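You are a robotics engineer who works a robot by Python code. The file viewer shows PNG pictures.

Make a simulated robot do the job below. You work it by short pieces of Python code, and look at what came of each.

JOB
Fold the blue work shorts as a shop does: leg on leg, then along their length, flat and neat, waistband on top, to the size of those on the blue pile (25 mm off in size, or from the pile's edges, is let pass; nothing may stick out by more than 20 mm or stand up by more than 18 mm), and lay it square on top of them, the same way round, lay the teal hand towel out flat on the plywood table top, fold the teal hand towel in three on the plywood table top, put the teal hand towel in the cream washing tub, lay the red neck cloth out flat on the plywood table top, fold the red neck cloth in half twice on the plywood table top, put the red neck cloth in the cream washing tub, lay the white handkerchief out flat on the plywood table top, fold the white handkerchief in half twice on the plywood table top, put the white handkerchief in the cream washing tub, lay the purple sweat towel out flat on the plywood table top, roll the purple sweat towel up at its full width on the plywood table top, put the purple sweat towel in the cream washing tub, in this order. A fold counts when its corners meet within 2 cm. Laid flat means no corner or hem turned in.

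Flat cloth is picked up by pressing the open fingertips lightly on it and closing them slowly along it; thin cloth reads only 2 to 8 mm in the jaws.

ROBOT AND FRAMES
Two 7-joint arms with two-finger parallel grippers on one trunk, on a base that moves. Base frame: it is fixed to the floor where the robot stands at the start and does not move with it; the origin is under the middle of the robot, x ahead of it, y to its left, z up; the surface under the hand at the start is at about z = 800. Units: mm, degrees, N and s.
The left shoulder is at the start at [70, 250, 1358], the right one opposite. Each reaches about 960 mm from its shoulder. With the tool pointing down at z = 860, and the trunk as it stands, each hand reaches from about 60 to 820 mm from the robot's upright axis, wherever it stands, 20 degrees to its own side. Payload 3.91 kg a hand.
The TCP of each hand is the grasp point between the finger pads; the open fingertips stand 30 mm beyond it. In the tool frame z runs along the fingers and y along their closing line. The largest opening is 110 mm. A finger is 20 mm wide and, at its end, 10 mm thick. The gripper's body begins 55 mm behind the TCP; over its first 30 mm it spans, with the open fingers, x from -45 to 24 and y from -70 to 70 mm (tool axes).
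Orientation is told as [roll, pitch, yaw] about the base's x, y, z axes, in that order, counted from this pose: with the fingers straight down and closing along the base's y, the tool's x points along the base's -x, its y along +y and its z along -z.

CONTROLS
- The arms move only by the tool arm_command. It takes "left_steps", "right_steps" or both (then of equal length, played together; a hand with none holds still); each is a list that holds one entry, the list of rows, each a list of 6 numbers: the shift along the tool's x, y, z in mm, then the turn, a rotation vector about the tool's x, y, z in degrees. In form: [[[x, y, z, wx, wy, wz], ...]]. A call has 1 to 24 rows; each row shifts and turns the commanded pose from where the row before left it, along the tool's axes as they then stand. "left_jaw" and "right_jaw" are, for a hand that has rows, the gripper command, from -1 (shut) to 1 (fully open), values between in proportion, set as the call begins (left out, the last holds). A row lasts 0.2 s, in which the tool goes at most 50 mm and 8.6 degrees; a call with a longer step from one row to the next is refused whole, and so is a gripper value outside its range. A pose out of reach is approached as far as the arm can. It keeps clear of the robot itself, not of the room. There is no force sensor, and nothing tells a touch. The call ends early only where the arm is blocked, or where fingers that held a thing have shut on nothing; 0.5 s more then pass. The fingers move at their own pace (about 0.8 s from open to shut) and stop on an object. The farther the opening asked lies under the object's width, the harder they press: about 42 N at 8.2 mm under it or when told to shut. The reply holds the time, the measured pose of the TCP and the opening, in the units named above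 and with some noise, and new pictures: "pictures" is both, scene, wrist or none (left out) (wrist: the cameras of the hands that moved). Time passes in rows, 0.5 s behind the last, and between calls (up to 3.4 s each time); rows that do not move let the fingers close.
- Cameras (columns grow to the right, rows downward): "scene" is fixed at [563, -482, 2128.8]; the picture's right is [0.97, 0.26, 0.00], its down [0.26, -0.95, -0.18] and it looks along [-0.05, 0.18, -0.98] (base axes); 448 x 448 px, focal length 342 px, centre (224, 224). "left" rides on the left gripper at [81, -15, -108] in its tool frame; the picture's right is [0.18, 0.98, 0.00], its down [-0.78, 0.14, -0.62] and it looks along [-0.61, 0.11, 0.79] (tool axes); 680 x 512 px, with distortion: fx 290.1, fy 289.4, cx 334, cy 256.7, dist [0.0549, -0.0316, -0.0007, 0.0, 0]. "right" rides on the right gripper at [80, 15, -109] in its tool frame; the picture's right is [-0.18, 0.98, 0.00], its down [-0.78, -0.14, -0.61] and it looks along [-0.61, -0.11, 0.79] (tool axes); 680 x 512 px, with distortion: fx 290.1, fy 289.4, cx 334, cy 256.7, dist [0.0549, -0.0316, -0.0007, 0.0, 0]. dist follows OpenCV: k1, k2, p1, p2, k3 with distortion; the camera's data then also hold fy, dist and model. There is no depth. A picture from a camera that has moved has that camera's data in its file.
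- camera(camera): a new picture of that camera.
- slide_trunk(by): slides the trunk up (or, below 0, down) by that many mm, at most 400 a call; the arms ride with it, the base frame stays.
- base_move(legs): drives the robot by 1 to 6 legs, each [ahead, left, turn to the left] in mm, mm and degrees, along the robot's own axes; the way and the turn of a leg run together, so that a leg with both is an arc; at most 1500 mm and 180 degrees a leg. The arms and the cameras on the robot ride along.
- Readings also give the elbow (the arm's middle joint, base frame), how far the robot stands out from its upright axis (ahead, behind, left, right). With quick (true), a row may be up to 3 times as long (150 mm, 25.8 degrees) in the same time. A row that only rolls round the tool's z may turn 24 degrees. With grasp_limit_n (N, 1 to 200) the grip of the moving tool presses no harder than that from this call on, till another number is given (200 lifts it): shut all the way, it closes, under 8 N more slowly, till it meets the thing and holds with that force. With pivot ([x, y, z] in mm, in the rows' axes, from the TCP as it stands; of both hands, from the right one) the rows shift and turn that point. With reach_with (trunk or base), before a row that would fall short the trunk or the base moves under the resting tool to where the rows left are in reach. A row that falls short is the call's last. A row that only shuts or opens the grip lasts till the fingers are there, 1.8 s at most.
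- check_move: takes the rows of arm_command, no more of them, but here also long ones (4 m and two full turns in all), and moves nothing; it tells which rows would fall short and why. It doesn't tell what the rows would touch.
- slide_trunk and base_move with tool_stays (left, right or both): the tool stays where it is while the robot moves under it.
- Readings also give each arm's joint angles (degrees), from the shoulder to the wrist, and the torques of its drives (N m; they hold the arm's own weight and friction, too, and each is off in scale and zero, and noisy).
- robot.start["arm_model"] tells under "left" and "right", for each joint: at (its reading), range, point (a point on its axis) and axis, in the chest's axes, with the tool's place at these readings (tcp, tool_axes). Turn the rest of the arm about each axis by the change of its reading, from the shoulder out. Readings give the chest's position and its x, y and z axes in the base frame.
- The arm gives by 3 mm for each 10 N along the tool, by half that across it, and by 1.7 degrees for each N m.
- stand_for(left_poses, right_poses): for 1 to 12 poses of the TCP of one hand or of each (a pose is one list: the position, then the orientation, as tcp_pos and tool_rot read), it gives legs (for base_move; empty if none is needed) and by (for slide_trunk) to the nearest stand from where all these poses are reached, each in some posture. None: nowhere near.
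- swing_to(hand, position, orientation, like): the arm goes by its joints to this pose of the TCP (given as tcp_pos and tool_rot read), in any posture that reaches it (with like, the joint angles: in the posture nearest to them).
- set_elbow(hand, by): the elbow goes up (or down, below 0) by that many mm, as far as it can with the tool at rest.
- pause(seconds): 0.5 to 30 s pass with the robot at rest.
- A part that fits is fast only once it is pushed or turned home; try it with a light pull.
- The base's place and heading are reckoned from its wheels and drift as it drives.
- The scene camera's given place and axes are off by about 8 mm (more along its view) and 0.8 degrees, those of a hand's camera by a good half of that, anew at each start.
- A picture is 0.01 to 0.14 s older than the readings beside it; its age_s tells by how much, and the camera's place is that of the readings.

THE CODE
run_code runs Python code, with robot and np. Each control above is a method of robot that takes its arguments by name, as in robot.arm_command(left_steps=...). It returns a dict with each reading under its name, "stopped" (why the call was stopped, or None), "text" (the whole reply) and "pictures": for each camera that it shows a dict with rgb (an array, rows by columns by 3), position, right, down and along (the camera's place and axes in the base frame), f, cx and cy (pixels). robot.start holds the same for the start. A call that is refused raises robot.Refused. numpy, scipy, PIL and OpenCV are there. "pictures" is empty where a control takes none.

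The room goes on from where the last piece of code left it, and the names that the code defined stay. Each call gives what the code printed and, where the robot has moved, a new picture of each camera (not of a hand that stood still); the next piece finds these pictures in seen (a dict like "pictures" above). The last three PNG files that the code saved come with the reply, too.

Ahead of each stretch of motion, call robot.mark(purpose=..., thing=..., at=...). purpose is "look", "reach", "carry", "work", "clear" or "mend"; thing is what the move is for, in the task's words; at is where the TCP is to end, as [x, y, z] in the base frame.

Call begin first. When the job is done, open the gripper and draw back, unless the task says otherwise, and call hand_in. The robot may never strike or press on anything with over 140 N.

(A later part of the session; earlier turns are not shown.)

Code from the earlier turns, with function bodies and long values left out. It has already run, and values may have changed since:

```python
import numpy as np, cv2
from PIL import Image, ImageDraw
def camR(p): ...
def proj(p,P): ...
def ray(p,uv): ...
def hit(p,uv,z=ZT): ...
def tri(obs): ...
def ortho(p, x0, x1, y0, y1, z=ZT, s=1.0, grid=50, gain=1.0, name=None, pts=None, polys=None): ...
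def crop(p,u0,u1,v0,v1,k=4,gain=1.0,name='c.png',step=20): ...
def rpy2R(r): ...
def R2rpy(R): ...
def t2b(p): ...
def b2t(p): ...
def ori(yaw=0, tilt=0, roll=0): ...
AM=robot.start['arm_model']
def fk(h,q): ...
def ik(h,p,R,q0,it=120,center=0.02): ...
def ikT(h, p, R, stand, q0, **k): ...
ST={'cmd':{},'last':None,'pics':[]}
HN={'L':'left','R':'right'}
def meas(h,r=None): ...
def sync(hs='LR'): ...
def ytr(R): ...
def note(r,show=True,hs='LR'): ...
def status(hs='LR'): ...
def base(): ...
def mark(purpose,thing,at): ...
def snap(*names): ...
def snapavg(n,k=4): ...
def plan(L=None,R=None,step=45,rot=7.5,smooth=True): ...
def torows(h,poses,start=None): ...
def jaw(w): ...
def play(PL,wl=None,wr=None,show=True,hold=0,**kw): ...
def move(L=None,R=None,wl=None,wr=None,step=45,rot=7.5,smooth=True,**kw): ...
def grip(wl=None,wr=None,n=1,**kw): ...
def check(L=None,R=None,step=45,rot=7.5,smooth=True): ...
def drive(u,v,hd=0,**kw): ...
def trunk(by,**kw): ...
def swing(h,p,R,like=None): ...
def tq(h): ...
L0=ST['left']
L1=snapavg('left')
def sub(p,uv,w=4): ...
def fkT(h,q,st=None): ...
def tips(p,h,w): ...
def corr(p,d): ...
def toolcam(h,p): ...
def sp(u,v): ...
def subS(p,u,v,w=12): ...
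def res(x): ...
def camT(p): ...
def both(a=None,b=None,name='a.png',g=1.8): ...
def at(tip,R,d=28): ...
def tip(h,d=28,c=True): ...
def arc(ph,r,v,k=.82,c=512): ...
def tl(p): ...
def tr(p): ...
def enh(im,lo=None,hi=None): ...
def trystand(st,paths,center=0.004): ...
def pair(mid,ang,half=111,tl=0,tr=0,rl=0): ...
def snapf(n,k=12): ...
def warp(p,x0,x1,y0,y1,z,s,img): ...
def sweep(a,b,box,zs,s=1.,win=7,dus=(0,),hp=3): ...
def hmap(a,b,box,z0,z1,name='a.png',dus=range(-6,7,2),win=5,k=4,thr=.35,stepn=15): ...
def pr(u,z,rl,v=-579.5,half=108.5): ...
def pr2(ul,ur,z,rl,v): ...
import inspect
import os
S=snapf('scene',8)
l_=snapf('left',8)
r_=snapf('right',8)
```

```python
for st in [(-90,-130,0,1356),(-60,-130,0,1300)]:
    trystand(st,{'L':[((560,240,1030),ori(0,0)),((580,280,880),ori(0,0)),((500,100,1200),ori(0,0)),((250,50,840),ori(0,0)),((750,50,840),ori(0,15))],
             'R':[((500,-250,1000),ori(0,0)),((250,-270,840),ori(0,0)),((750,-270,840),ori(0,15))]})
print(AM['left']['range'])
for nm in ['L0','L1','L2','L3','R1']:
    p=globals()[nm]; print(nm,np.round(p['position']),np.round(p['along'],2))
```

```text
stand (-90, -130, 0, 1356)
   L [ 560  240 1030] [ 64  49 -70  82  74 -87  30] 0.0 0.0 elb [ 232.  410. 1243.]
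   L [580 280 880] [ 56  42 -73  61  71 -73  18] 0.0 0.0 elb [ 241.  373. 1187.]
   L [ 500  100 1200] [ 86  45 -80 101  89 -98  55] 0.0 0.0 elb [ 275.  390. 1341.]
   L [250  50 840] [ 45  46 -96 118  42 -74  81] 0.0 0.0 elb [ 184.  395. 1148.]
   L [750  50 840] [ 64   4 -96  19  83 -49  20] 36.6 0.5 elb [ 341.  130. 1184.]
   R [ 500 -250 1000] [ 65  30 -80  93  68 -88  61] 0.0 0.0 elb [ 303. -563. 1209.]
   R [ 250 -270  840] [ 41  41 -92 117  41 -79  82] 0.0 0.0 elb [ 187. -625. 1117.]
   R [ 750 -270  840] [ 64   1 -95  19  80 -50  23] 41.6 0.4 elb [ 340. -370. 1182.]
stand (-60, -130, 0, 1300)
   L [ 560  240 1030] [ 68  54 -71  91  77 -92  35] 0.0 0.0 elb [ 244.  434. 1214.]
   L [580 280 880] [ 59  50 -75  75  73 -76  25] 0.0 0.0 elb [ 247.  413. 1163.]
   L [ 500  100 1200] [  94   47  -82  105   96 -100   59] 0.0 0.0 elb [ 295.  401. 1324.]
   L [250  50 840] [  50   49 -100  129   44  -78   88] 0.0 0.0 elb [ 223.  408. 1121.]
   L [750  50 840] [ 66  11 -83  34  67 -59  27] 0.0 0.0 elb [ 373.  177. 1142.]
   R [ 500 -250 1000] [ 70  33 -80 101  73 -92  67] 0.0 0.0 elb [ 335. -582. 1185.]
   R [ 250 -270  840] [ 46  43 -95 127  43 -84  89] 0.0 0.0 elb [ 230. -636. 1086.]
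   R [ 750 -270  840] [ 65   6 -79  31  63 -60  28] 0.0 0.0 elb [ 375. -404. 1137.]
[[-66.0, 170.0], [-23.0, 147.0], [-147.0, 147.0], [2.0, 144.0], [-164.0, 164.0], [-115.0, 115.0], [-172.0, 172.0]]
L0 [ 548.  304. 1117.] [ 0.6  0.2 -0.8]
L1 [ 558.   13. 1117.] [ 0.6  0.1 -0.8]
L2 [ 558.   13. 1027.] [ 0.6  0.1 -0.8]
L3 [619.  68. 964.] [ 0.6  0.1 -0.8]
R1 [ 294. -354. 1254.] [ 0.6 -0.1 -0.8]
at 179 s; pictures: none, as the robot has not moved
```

```python
def elbscan(h,P,R,st,q0=None,j3s=(-80,-60,-45,-30,-15,0)):
    n=HN[h];q=np.array(ST['last'][n+'_joint angles'] if q0 is None else q0,float)
    for j3 in j3s:
        qq=q.copy()
        for it in range(12):
            qq[2]=j3
            qq,e,a,pts=ikT(n,P,R,st,qq,center=0,it=16)
        print('  ',j3,qq.round().astype(int),round(e,1),'elb',pts[3].round(),'wr',pts[5].round())
print('now');elbscan('L',(425,-449,943),ori(),base())
for st in [(-90,-130,0,1356),(-90,-180,0,1356)]:
  for P,R in [((560,240,1030),ori()),((580,280,880),ori()),((500,100,1200),ori(0,20)),((250,50,840),ori())]:
    print(st,P);elbscan('L',P,R,st,j3s=(-60,-45,-30,-15))
```

```text
now
   -80 [ 60  30 -80  87  65 -83  55] 0.0 elb [ 202. -157. 1185.] wr [ 425. -449. 1133.]
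   -60 [ 47  26 -60  87  52 -94  49] 0.0 elb [ 169. -182. 1117.] wr [ 425. -449. 1133.]
   -45 [  39   20  -45   87   40 -102   41] 0.0 elb [ 142. -219. 1069.] wr [ 425. -449. 1133.]
   -30 [  32   11  -31   87   26 -109   31] 0.0 elb [ 114. -275. 1031.] wr [ 425. -449. 1133.]
   -15 [  27    0  -16   87    8 -112   18] 0.0 elb [  91. -346. 1010.] wr [ 425. -449. 1133.]
   0 [  25  -12   -2   87  -11 -112    3] 0.0 elb [  76. -426. 1011.] wr [ 425. -449. 1133.]
(-90, -130, 0, 1356) (560, 240, 1030)
   -60 [ 58  47 -60  82  68 -92  29] 0.0 elb [ 227.  402. 1214.] wr [ 560.  240. 1220.]
   -45 [ 49  43 -45  82  59 -99  25] 0.0 elb [ 221.  381. 1171.] wr [ 560.  240. 1220.]
   -30 [  43   36  -30   82   48 -107   20] 0.0 elb [ 218.  346. 1126.] wr [ 560.  240. 1220.]
   -15 [  38   27  -15   82   33 -114   11] 0.0 elb [ 219.  294. 1086.] wr [ 560.  240. 1220.]
(-90, -130, 0, 1356) (580, 280, 880)
   -60 [ 50  40 -60  61  63 -77  16] 0.0 elb [ 230.  363. 1159.] wr [ 580.  280. 1070.]
   -45 [ 43  36 -45  61  53 -83  13] 0.0 elb [ 219.  344. 1126.] wr [ 580.  280. 1070.]
   -30 [ 39  31 -30  61  41 -89   7] 0.0 elb [ 212.  315. 1095.] wr [ 580.  280. 1070.]
   -15 [ 35  24 -15  61  28 -93   1] 0.0 elb [ 210.  276. 1068.] wr [ 580.  280. 1070.]
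(-90, -130, 0, 1356) (500, 100, 1200)
   -60 [ 69  47 -60 114  64 -98  58] 0.0 elb [ 251.  400. 1263.] wr [ 435.  100. 1379.]
   -45 [  58   41  -45  114   57 -108   52] 0.0 elb [ 252.  371. 1203.] wr [ 435.  100. 1379.]
   -30 [  51   34  -35  114   50 -115   46] 0.3 elb [ 253.  336. 1158.] wr [ 435.  100. 1379.]
   -15 [  51   34  -34  114   49 -115   46] 1.2 elb [ 253.  334. 1156.] wr [ 435.  100. 1379.]
(-90, -130, 0, 1356) (250, 50, 840)
   -60 [ 15  41 -60 118  33 -88  62] 0.0 elb [  69.  372. 1058.] wr [ 250.   50. 1030.]
   -45 [  3  35 -45 118  26 -94  52] 0.0 elb [  14.  335. 1020.] wr [ 250.   50. 1030.]
   -30 [  -7   24  -31  118   17 -100   38] 0.0 elb [-44. 271. 986.] wr [ 250.   50. 1030.]
   -15 [ -13    9  -18  118    4 -103   21] 0.0 elb [-92. 177. 967.] wr [ 250.   50. 1030.]
(-90, -180, 0, 1356) (560, 240, 1030)
   -60 [ 58  51 -60  79  70 -90  23] 0.0 elb [ 212.  368. 1224.] wr [ 560.  240. 1220.]
   -45 [ 50  46 -45  79  61 -97  20] 0.0 elb [ 208.  350. 1183.] wr [ 560.  240. 1220.]
   -30 [  43   40  -30   79   51 -104   15] 0.0 elb [ 207.  320. 1141.] wr [ 560.  240. 1220.]
   -15 [  39   31  -15   79   37 -111    7] 0.0 elb [ 211.  274. 1100.] wr [ 560.  240. 1220.]
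(-90, -180, 0, 1356) (580, 280, 880)
   -60 [ 50  42 -60  57  65 -76  10] 0.0 elb [ 225.  325. 1168.] wr [ 580.  280. 1070.]
   -45 [ 45  38 -45  57  55 -81   7] 0.0 elb [ 217.  308. 1138.] wr [ 580.  280. 1070.]
   -30 [ 40  33 -30  57  43 -86   3] 0.0 elb [ 211.  283. 1108.] wr [ 580.  280. 1070.]
   -15 [ 37  27 -15  57  30 -91  -3] 0.0 elb [ 211.  248. 1082.] wr [ 580.  280. 1070.]
(-90, -180, 0, 1356) (500, 100, 1200)
   -60 [ 69  54 -60 113  67 -95  53] 0.0 elb [ 218.  382. 1276.] wr [ 435.  100. 1379.]
   -45 [  58   48  -45  113   61 -103   48] 0.0 elb [ 222.  360. 1222.] wr [ 435.  100. 1379.]
   -30 [  48   39  -30  113   52 -113   41] 0.0 elb [ 228.  317. 1161.] wr [ 435.  100. 1379.]
   -15 [  47   37  -27  113   49 -115   40] 0.7 elb [ 229.  305. 1148.] wr [ 435.  100. 1379.]
(-90, -180, 0, 1356) (250, 50, 840)
   -60 [ 15  49 -60 119  37 -83  61] 0.0 elb [  61.  362. 1094.] wr [ 250.   50. 1030.]
   -45 [  3  43 -45 119  32 -89  52] 0.0 elb [  13.  334. 1056.] wr [ 250.   50. 1030.]
   -30 [ -6  33 -30 119  25 -95  40] 0.0 elb [ -40.  280. 1016.] wr [ 250.   50. 1030.]
   -15 [ -13   19  -17  119   14 -101   24] 0.0 elb [-88. 194. 982.] wr [ 250.   50. 1030.]
at 179 s; pictures: none, as the robot has not moved
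```

```python
Image.fromarray(cv2.resize(enh(L0['rgb'],0,200),None,fx=2,fy=2,interpolation=cv2.INTER_CUBIC)).save('a.png')
Image.fromarray(cv2.resize(enh(L1['rgb'],0,200),None,fx=2,fy=2,interpolation=cv2.INTER_CUBIC)).save('b.png')
```

```text
at 179 s; pictures: a.png, b.png
```

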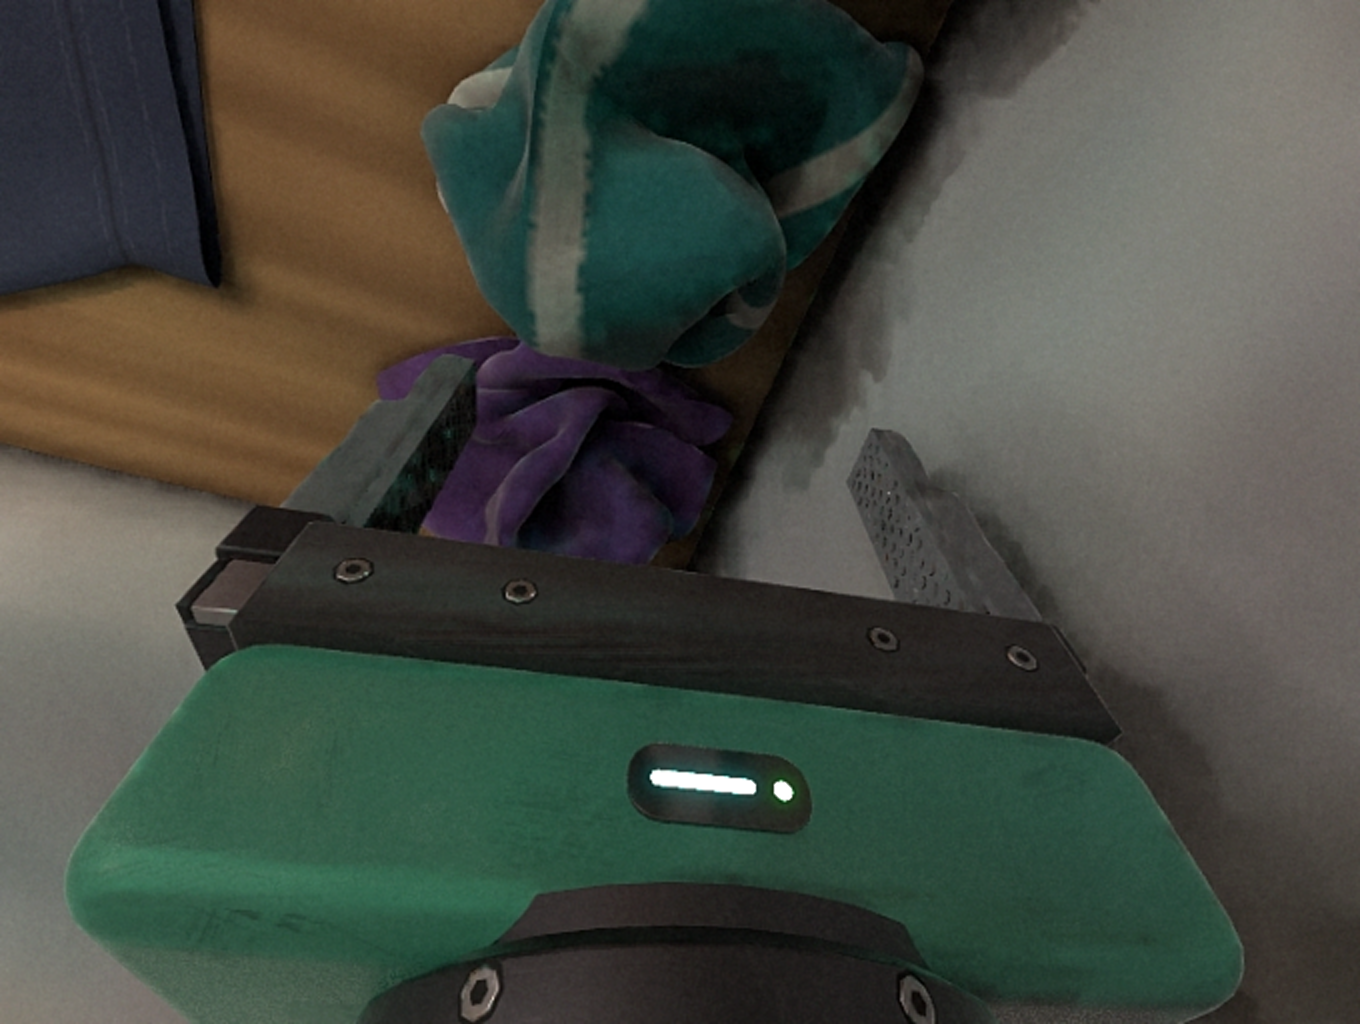

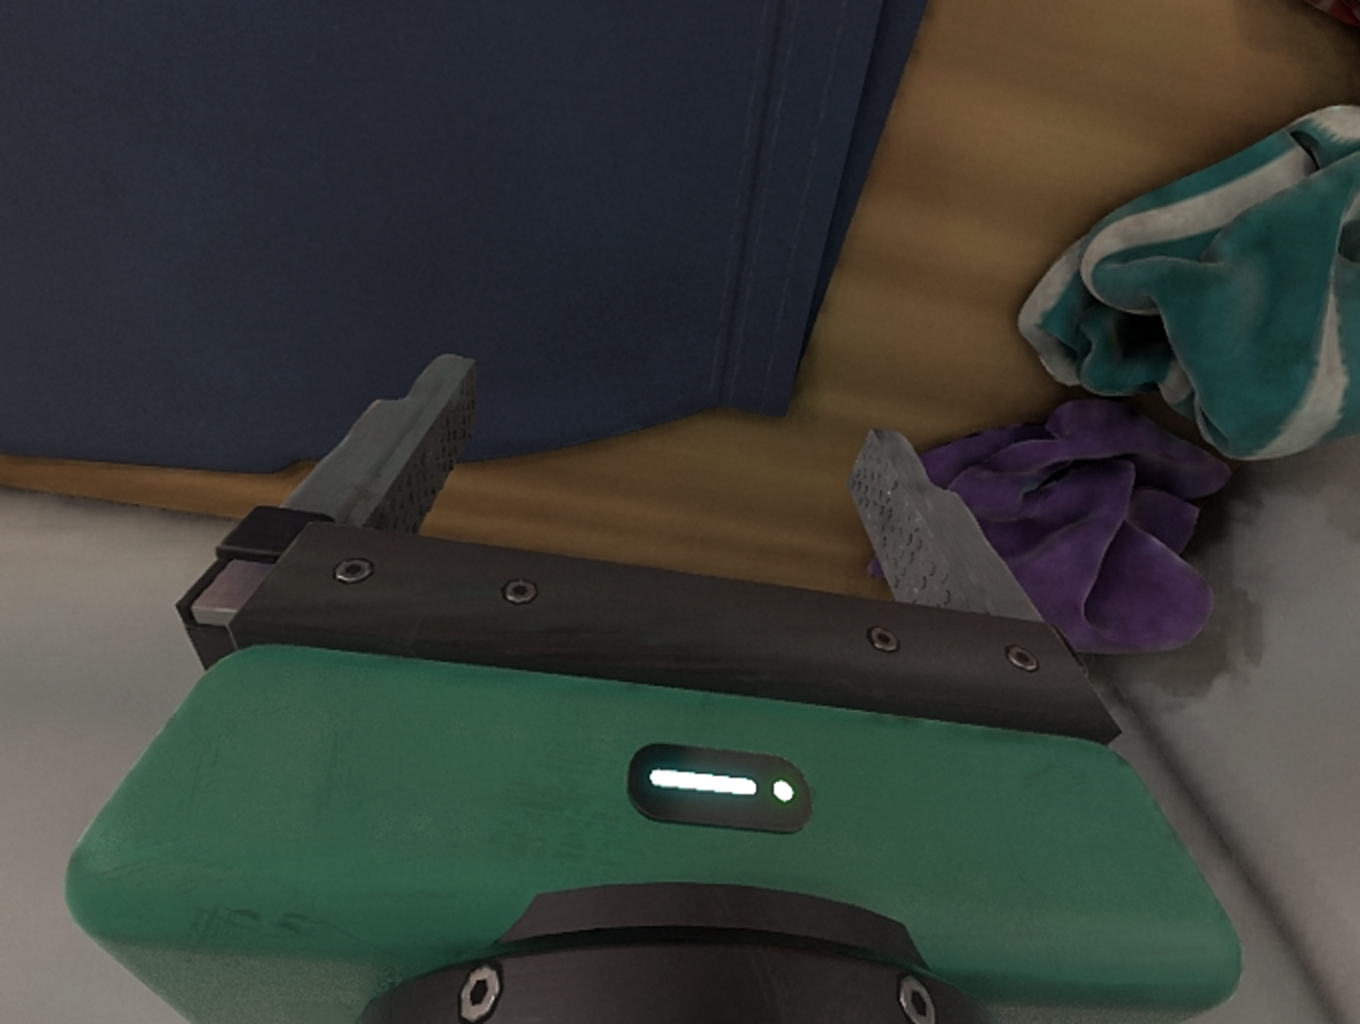

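```python
mark('reach','teal hand towel',(563,-96,943))
drive(-50,-240,0)
l0=snapf('left',4)
mark('reach','teal hand towel',(560,250,1000))
move(L=[((560,250,1000),ori(0,0))],wl=70,step=48)
l1=snapf('left',6)
Image.fromarray(cv2.resize(enh(l1['rgb'],0,200),None,fx=2,fy=2,interpolation=cv2.INTER_CUBIC)).save('a.png')
```

```text
L t 182.1 [ 557.3 -104.6  942.4] [-0.1 -0.1 -0.1] err [0. 0. 0.] 0.0 w 40.0 q [ 54  29 -71  88  60 -88  54] elb [ 321.  183. 1154.]
R t 182.1 [ 555.7 -275.7  942.6] [-0.2 -0.   0. ] err [0. 0. 0.] 0.0 w 39.7 q [ 58  17 -76  81  59 -89  61] elb [ 357. -592. 1154.]
base [ -42.4 -243.9    0.2 1356.5]
L t 184.8 [ 559.6  249.5 1000.5] [-0.1 -0.1 -0.3] err [-0.4 -0.5  0.5] 0.3 w 70.1 q [ 54  61 -62  83  74 -83  18] elb [ 200.  346. 1241.]
at 185 s; pictures: scene, right, left, a.png
```

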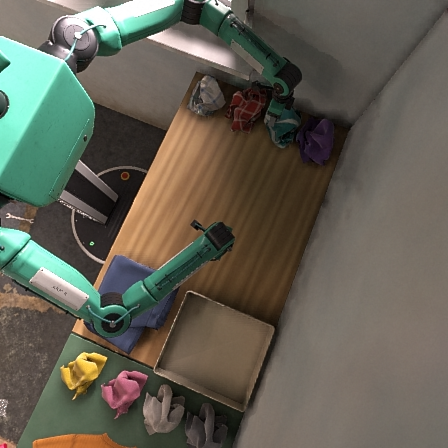

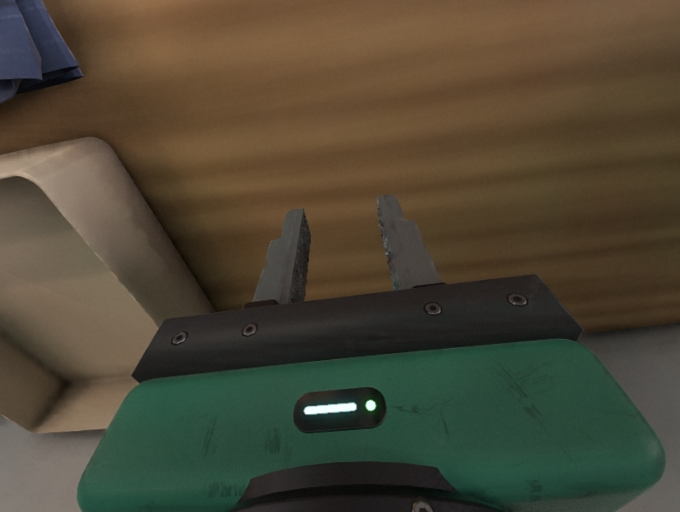

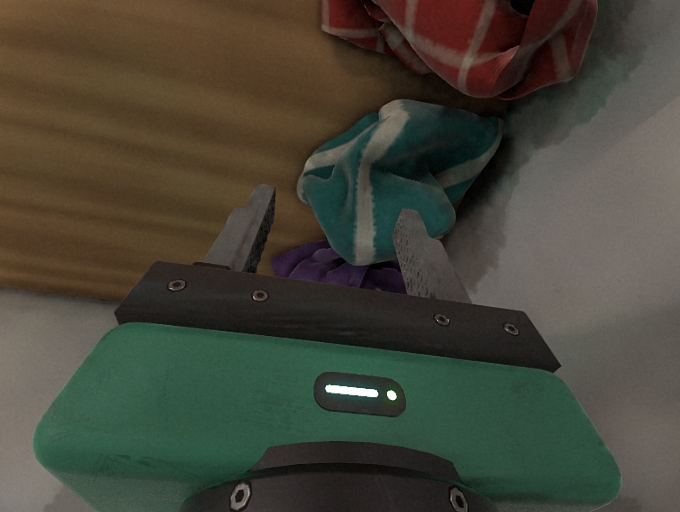

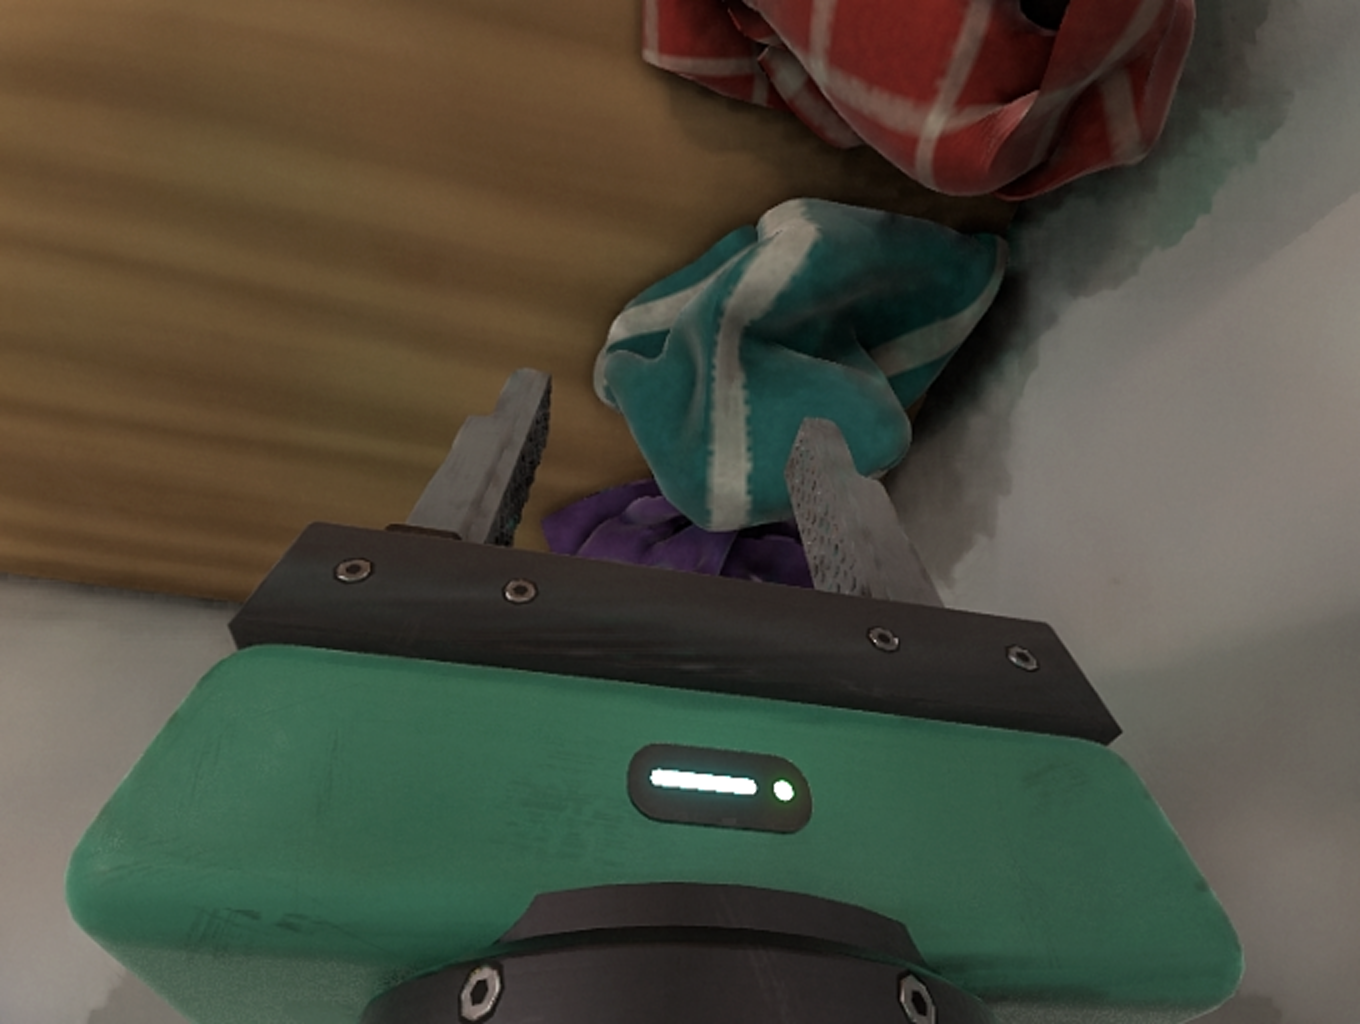

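```python
Z,Q=hmap(l0,l1,(490,680,180,410),805,930,name='b.png',k=4,dus=range(-6,7,3),thr=.25)
ortho(l1,470,700,170,420,z=880,s=3.5,gain=1.6,name='a.png',grid=20)
Image.fromarray(cv2.resize(enh(l0['rgb'][:330,380:],0,150),None,fx=3,fy=3,interpolation=cv2.INTER_CUBIC)).save('c.png')
```

```text
score 0.185 du 0
at 185 s; pictures: b.png, a.png, c.png
```

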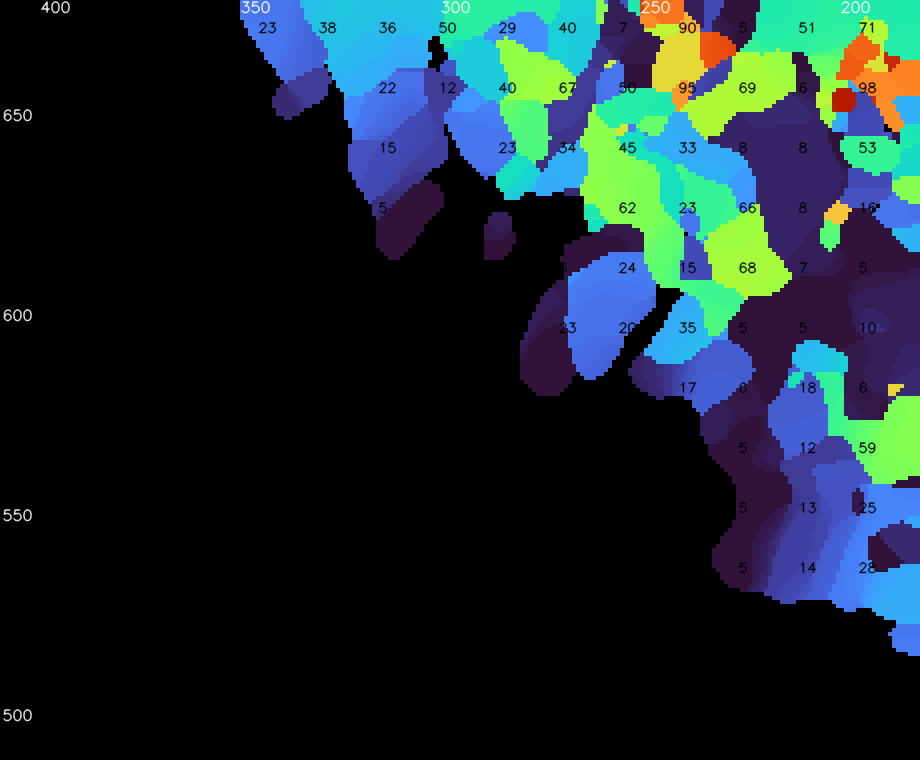

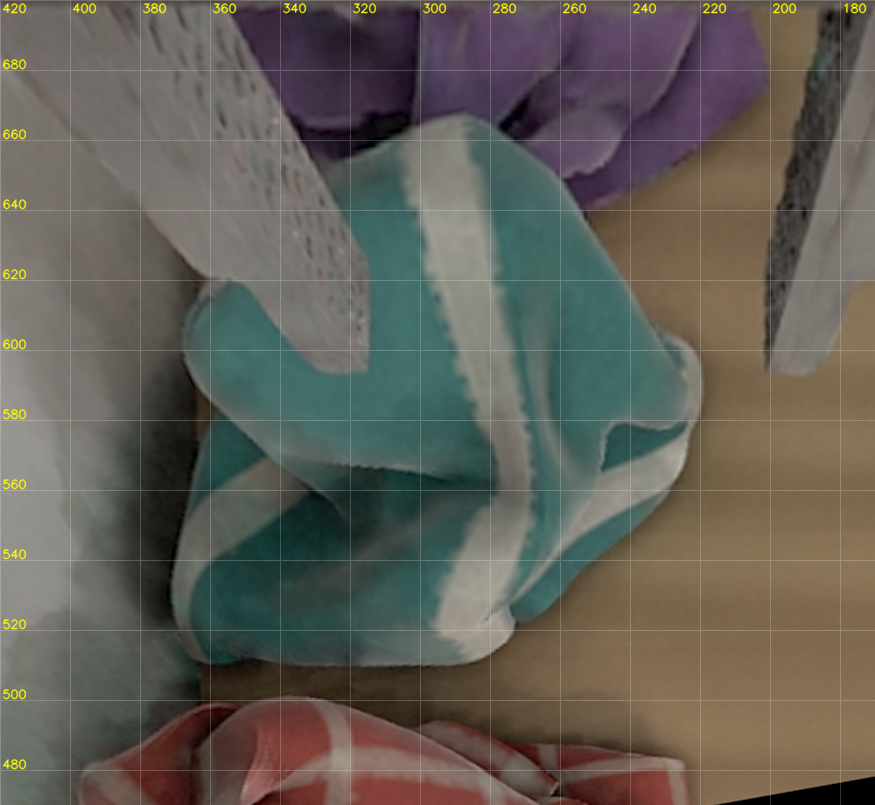

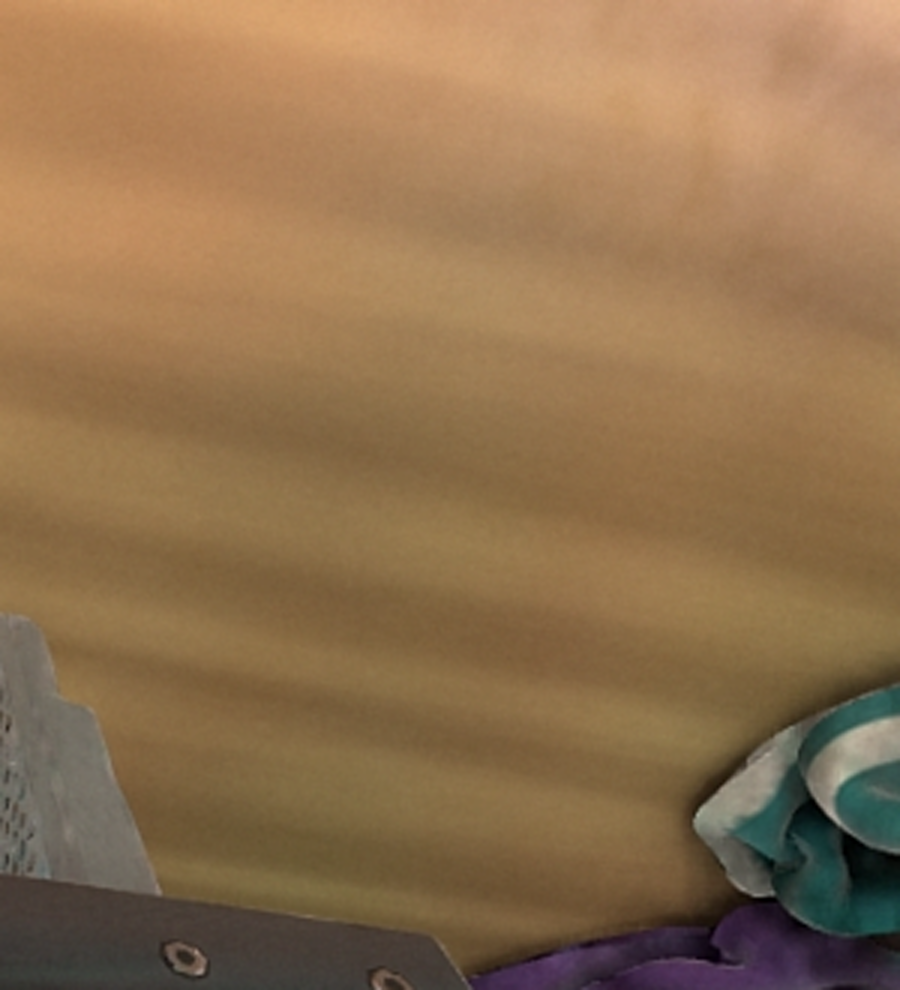

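```python
Z,Q=hmap(L1,l1,(490,680,180,410),805,930,name='b.png',k=4,dus=range(-12,13,3),thr=.25)
ims=[ortho(p,490,690,190,400,z=880,s=2.2,gain=1.6,grid=20) for p in (l1,L0,L1)]
Image.fromarray(np.hstack(ims)).save('a.png')
```

```text
score 0.411 du 0
at 185 s; pictures: b.png, a.png
```

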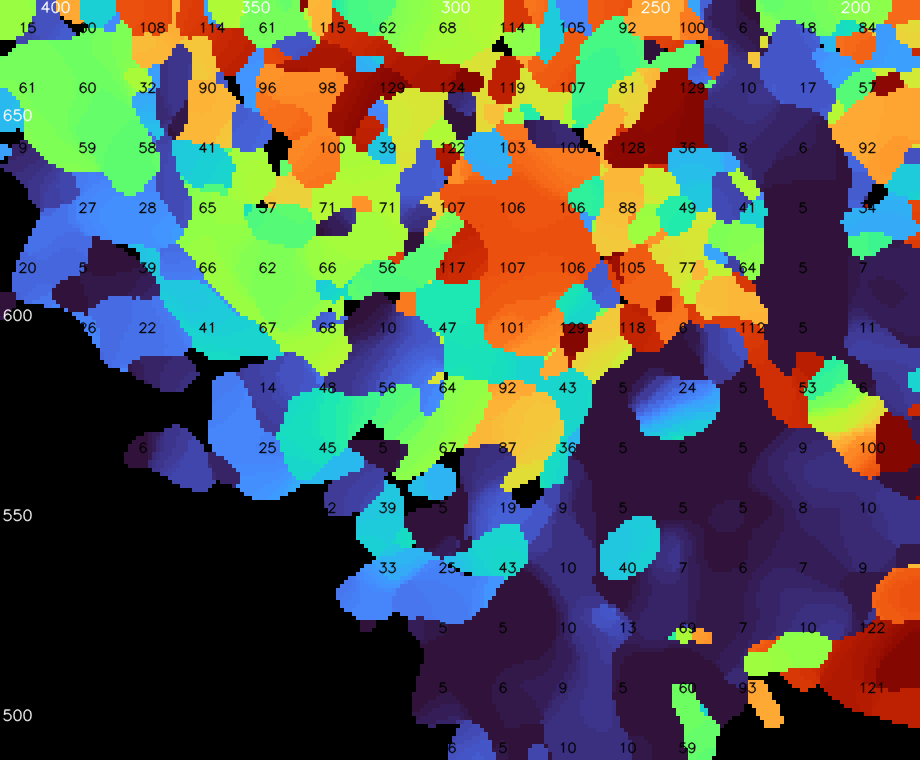

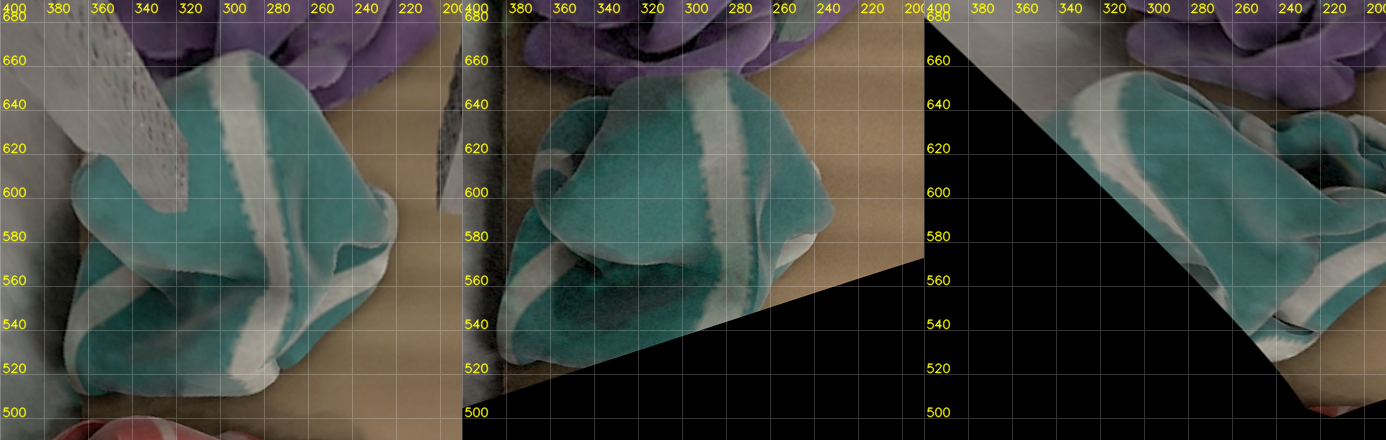

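```python
mark('reach','teal hand towel',(598,279,898))
move(L=[((594,276,950),ori()),((598,279,898),ori())],step=40)
grip(wl=0,grasp_limit_n=40)
mark('carry','teal hand towel',(560,-20,1230))
move(L=[((592,268,980),ori()),((570,150,1120),ori(-5,10)),((560,-20,1230),ori(-15,20))],step=45)
```

```text
L t 185.9 [598.2 278.8 897.8] [-0.1 -0.2 -0.4] err [ 0.2 -0.2 -0.2] 0.5 w 70.1 q [ 51  51 -63  61  72 -75   7] elb [ 240.  303. 1195.]
L t 188.1 [597.8 278.3 897.9] [-0.2 -0.1 -0.2] err [-0.2 -0.7 -0.1] 0.3 w 3.8 q [ 52  51 -65  61  72 -74   7] elb [ 239.  304. 1198.]
L t 191.0 [ 558.6  -20.2 1230.2] [-14.9  19.9   0.1] err [-1.4 -0.2  0.2] 0.2 w 3.8 q [ 72  47 -58 111  70 -97  42] elb [ 302.  284. 1276.]
at 191 s; pictures: scene, left
```

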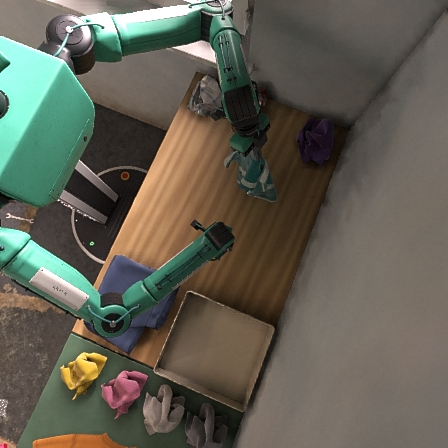

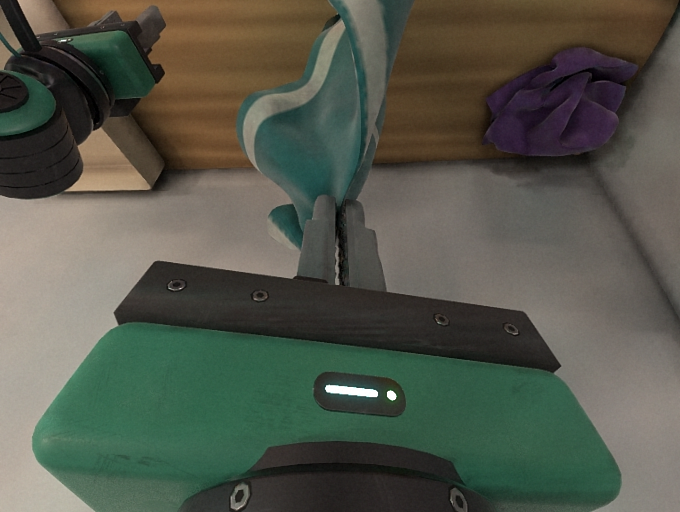

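```python
mark('reach','teal hand towel',(540,-290,1030))
move(R=[((540,-290,1030),ori(0,0,65))],wr=70,rot=8.3)
r1=snapf('right',6);S=snapf('scene',6)
Image.fromarray(cv2.resize(enh(r1['rgb'],0,200)[:330],None,fx=2,fy=2,interpolation=cv2.INTER_CUBIC)).save('a.png')
crop(S,200,320,110,230,k=7,gain=1.5,name='b.png')
```

```text
R t 193.8 [ 539.3 -290.3 1029.8] [ 0.   0.2 65. ] err [-0.7 -0.3 -0.2] 0.2 w 69.8 q [ 35  30 -45  92 100 -59  27] elb [ 241. -685. 1078.]
at 195 s; pictures: scene, right, a.png, b.png
```

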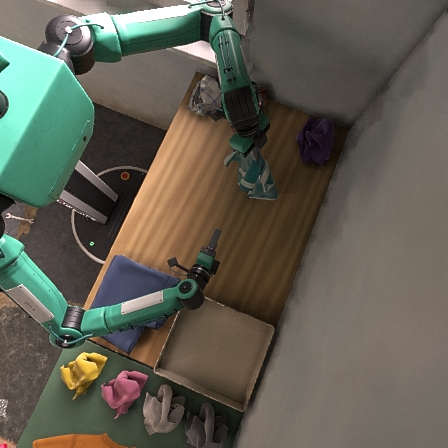

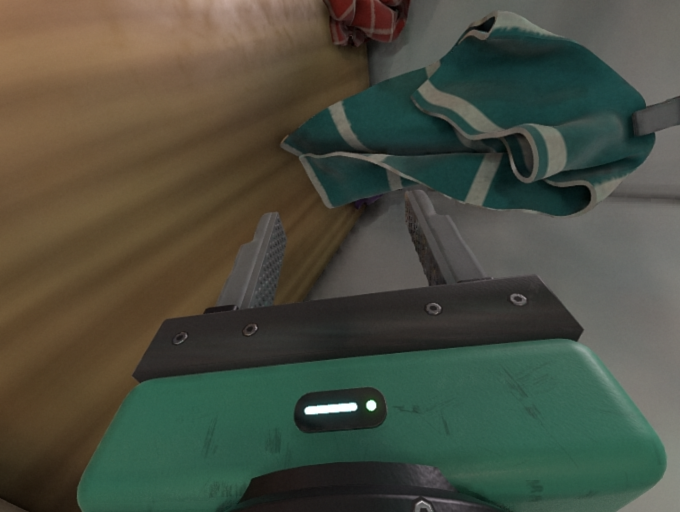

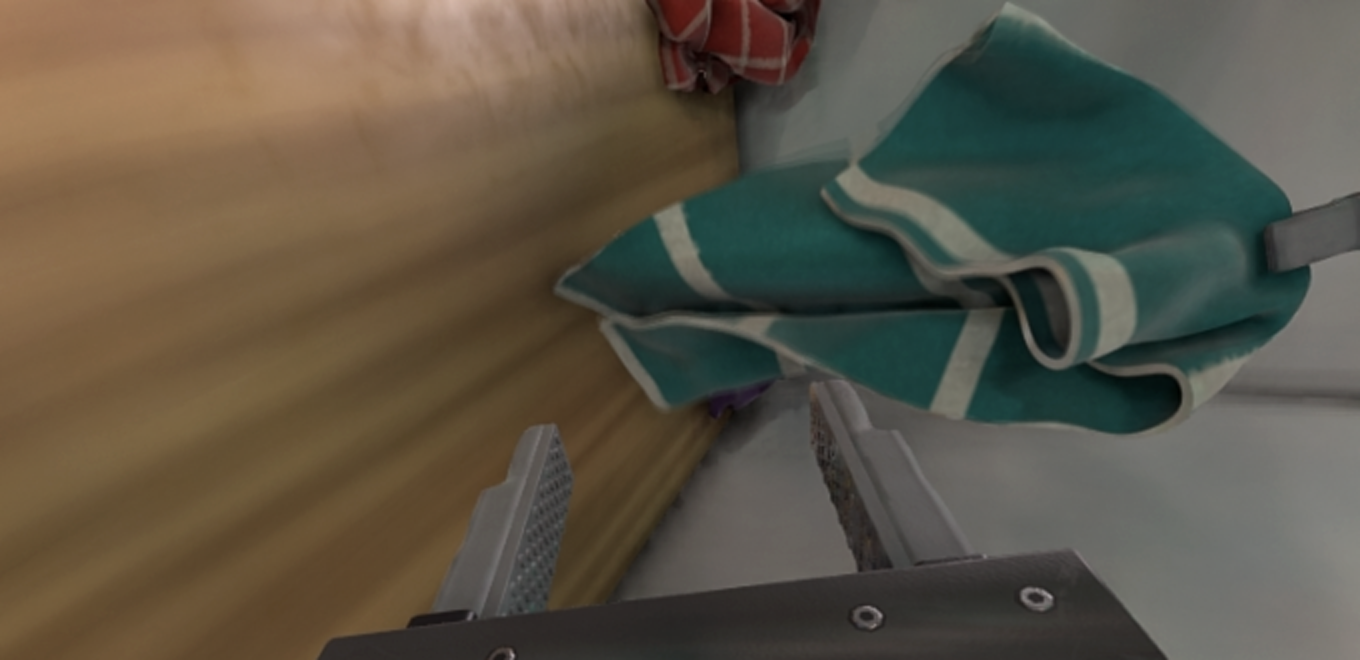

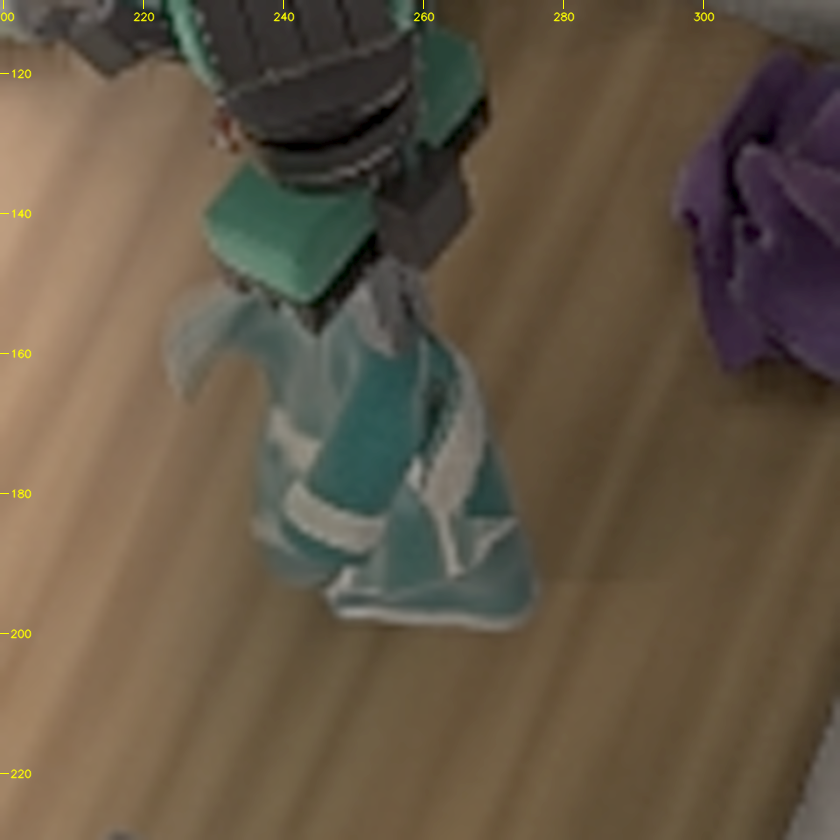

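```python
def vcam(p,target,W=700,H=900,f=900,up=(0,0,1)):
    o=np.asarray(p['position'],float);a=np.asarray(target,float)-o;a/=np.linalg.norm(a)
    r=np.cross(a,up);r/=np.linalg.norm(r);d=np.cross(a,r)
    X,Y=np.meshgrid(np.arange(W),np.arange(H))
    D=a+((X-W/2)/f)[...,None]*r+((Y-H/2)/f)[...,None]*d
    uv=proj(p,o+300*D).astype(np.float32)
    im=cv2.remap(p['rgb'],uv[...,0],uv[...,1],cv2.INTER_CUBIC)
    return dict(rgb=im,position=o,right=r,down=d,along=a,f=f,cx=W/2,cy=H/2)
def show(q,name='a.png',gain=1.5,step=50,pts=None):
    im=np.ascontiguousarray((255*(q['rgb']/255.)**(1/gain)).astype(np.uint8));H,W=im.shape[:2]
    for x in range(0,W,step): cv2.line(im,(x,0),(x,8),(255,255,0),1);cv2.putText(im,str(x),(x-10,20),0,.35,(255,255,0),1,cv2.LINE_AA)
    for y in range(0,H,step): cv2.line(im,(0,y),(8,y),(255,255,0),1);cv2.putText(im,str(y),(10,y+4),0,.35,(255,255,0),1,cv2.LINE_AA)
    if pts is not None:
        for P in pts:
            x,y=proj(q,P);cv2.circle(im,(int(x),int(y)),3,(255,0,0),-1)
    if name: Image.fromarray(im).save(name)
    return im
r1=snapf('right',4);S=snapf('scene',4);l1=snapf('left',4)
print(r1['t'])
vr=vcam(r1,(560,-20,1030),W=700,H=1000,f=850);show(vr,'a.png')
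crop(S,200,320,110,230,k=7,gain=1.5,name='b.png')
crop(l1,200,460,0,280,k=3,gain=1.6,name='c.png')
```

```text
193.8
at 199 s; pictures: a.png, b.png, c.png
```

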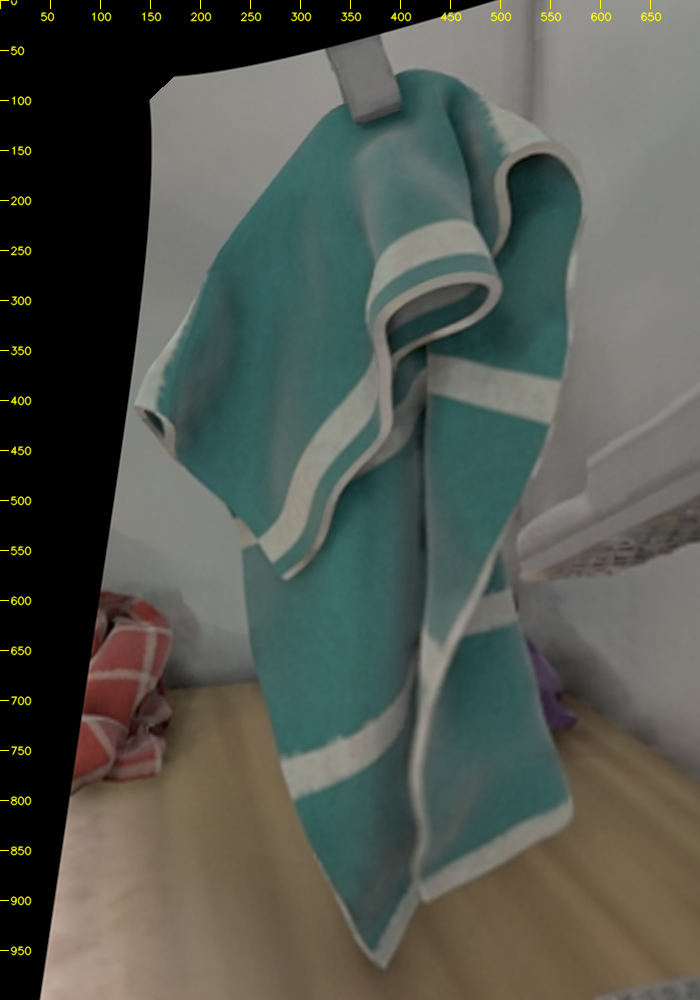

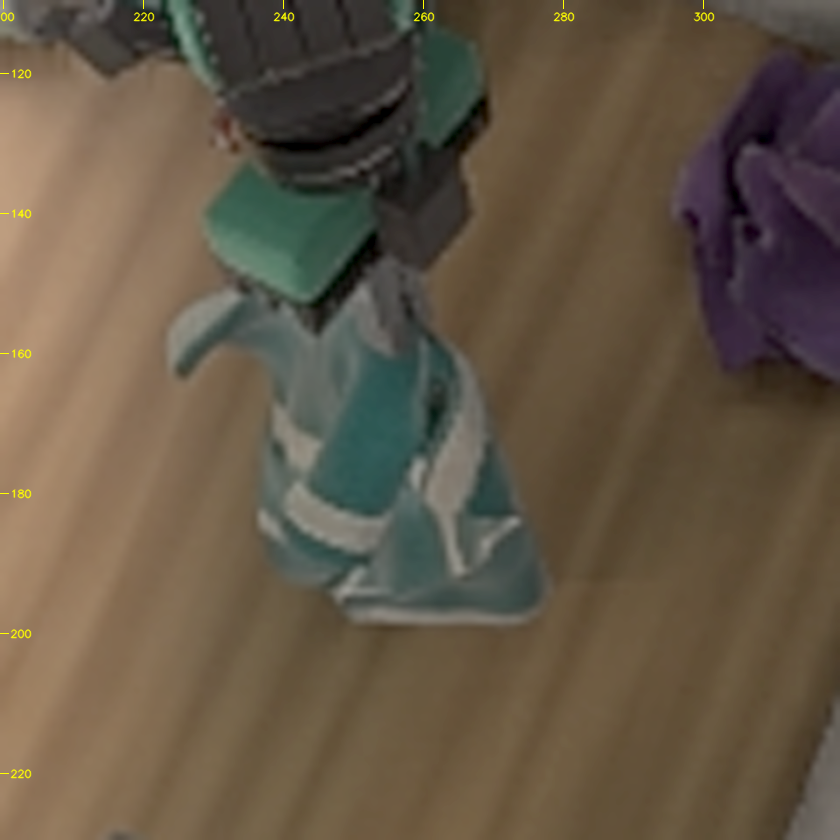

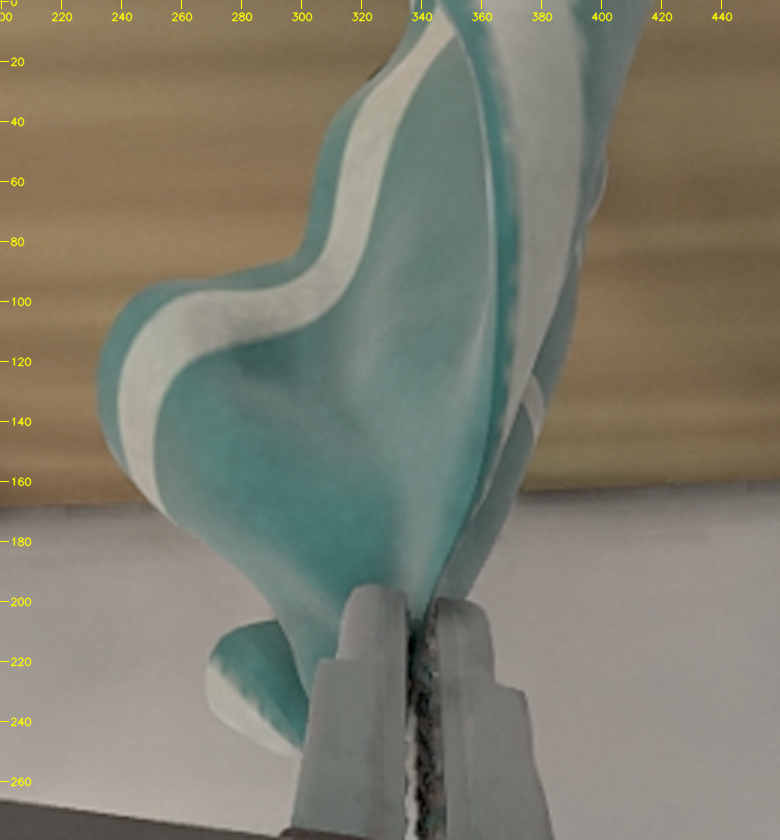

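```python
r1=snapf('right',4);S=snapf('scene',6);l1=snapf('left',4)
vr=vcam(r1,(560,-20,1030),W=700,H=1000,f=850);show(vr,'a.png')
def epi(src,uv,dst,ds):
    d=ray(src,uv);o=np.asarray(src['position']);return [o+d*t for t in ds]
def zoom(p,x0,x1,y0,y1,k,gain=1.5,lines=(),name='b.png',lab=None):
    im=crop(p,x0,x1,y0,y1,k=k,gain=gain,name=None)
    for Ps in lines:
        for i,P in enumerate(Ps):
            x,y=proj(p,P);c=(int((x-x0+.5)*k),int((y-y0+.5)*k));cv2.circle(im,c,2,(255,0,0),-1)
            if lab is not None and i%2==0: cv2.putText(im,str(lab[i]),(c[0]+4,c[1]),0,.33,(255,120,120),1,cv2.LINE_AA)
    if name: Image.fromarray(im).save(name)
    return im
ds=np.arange(300,460,10)
ls=[epi(vr,uv,S,ds) for uv in [(286,578),(137,405),(497,285),(383,967),(422,900),(572,812)]]
zoom(S,210,290,135,215,11,lines=ls,lab=ds,name='b.png')
zoom(l1,200,460,0,200,4,lines=ls,lab=ds,name='c.png')
```

```text
at 200 s; pictures: a.png, b.png, c.png
```

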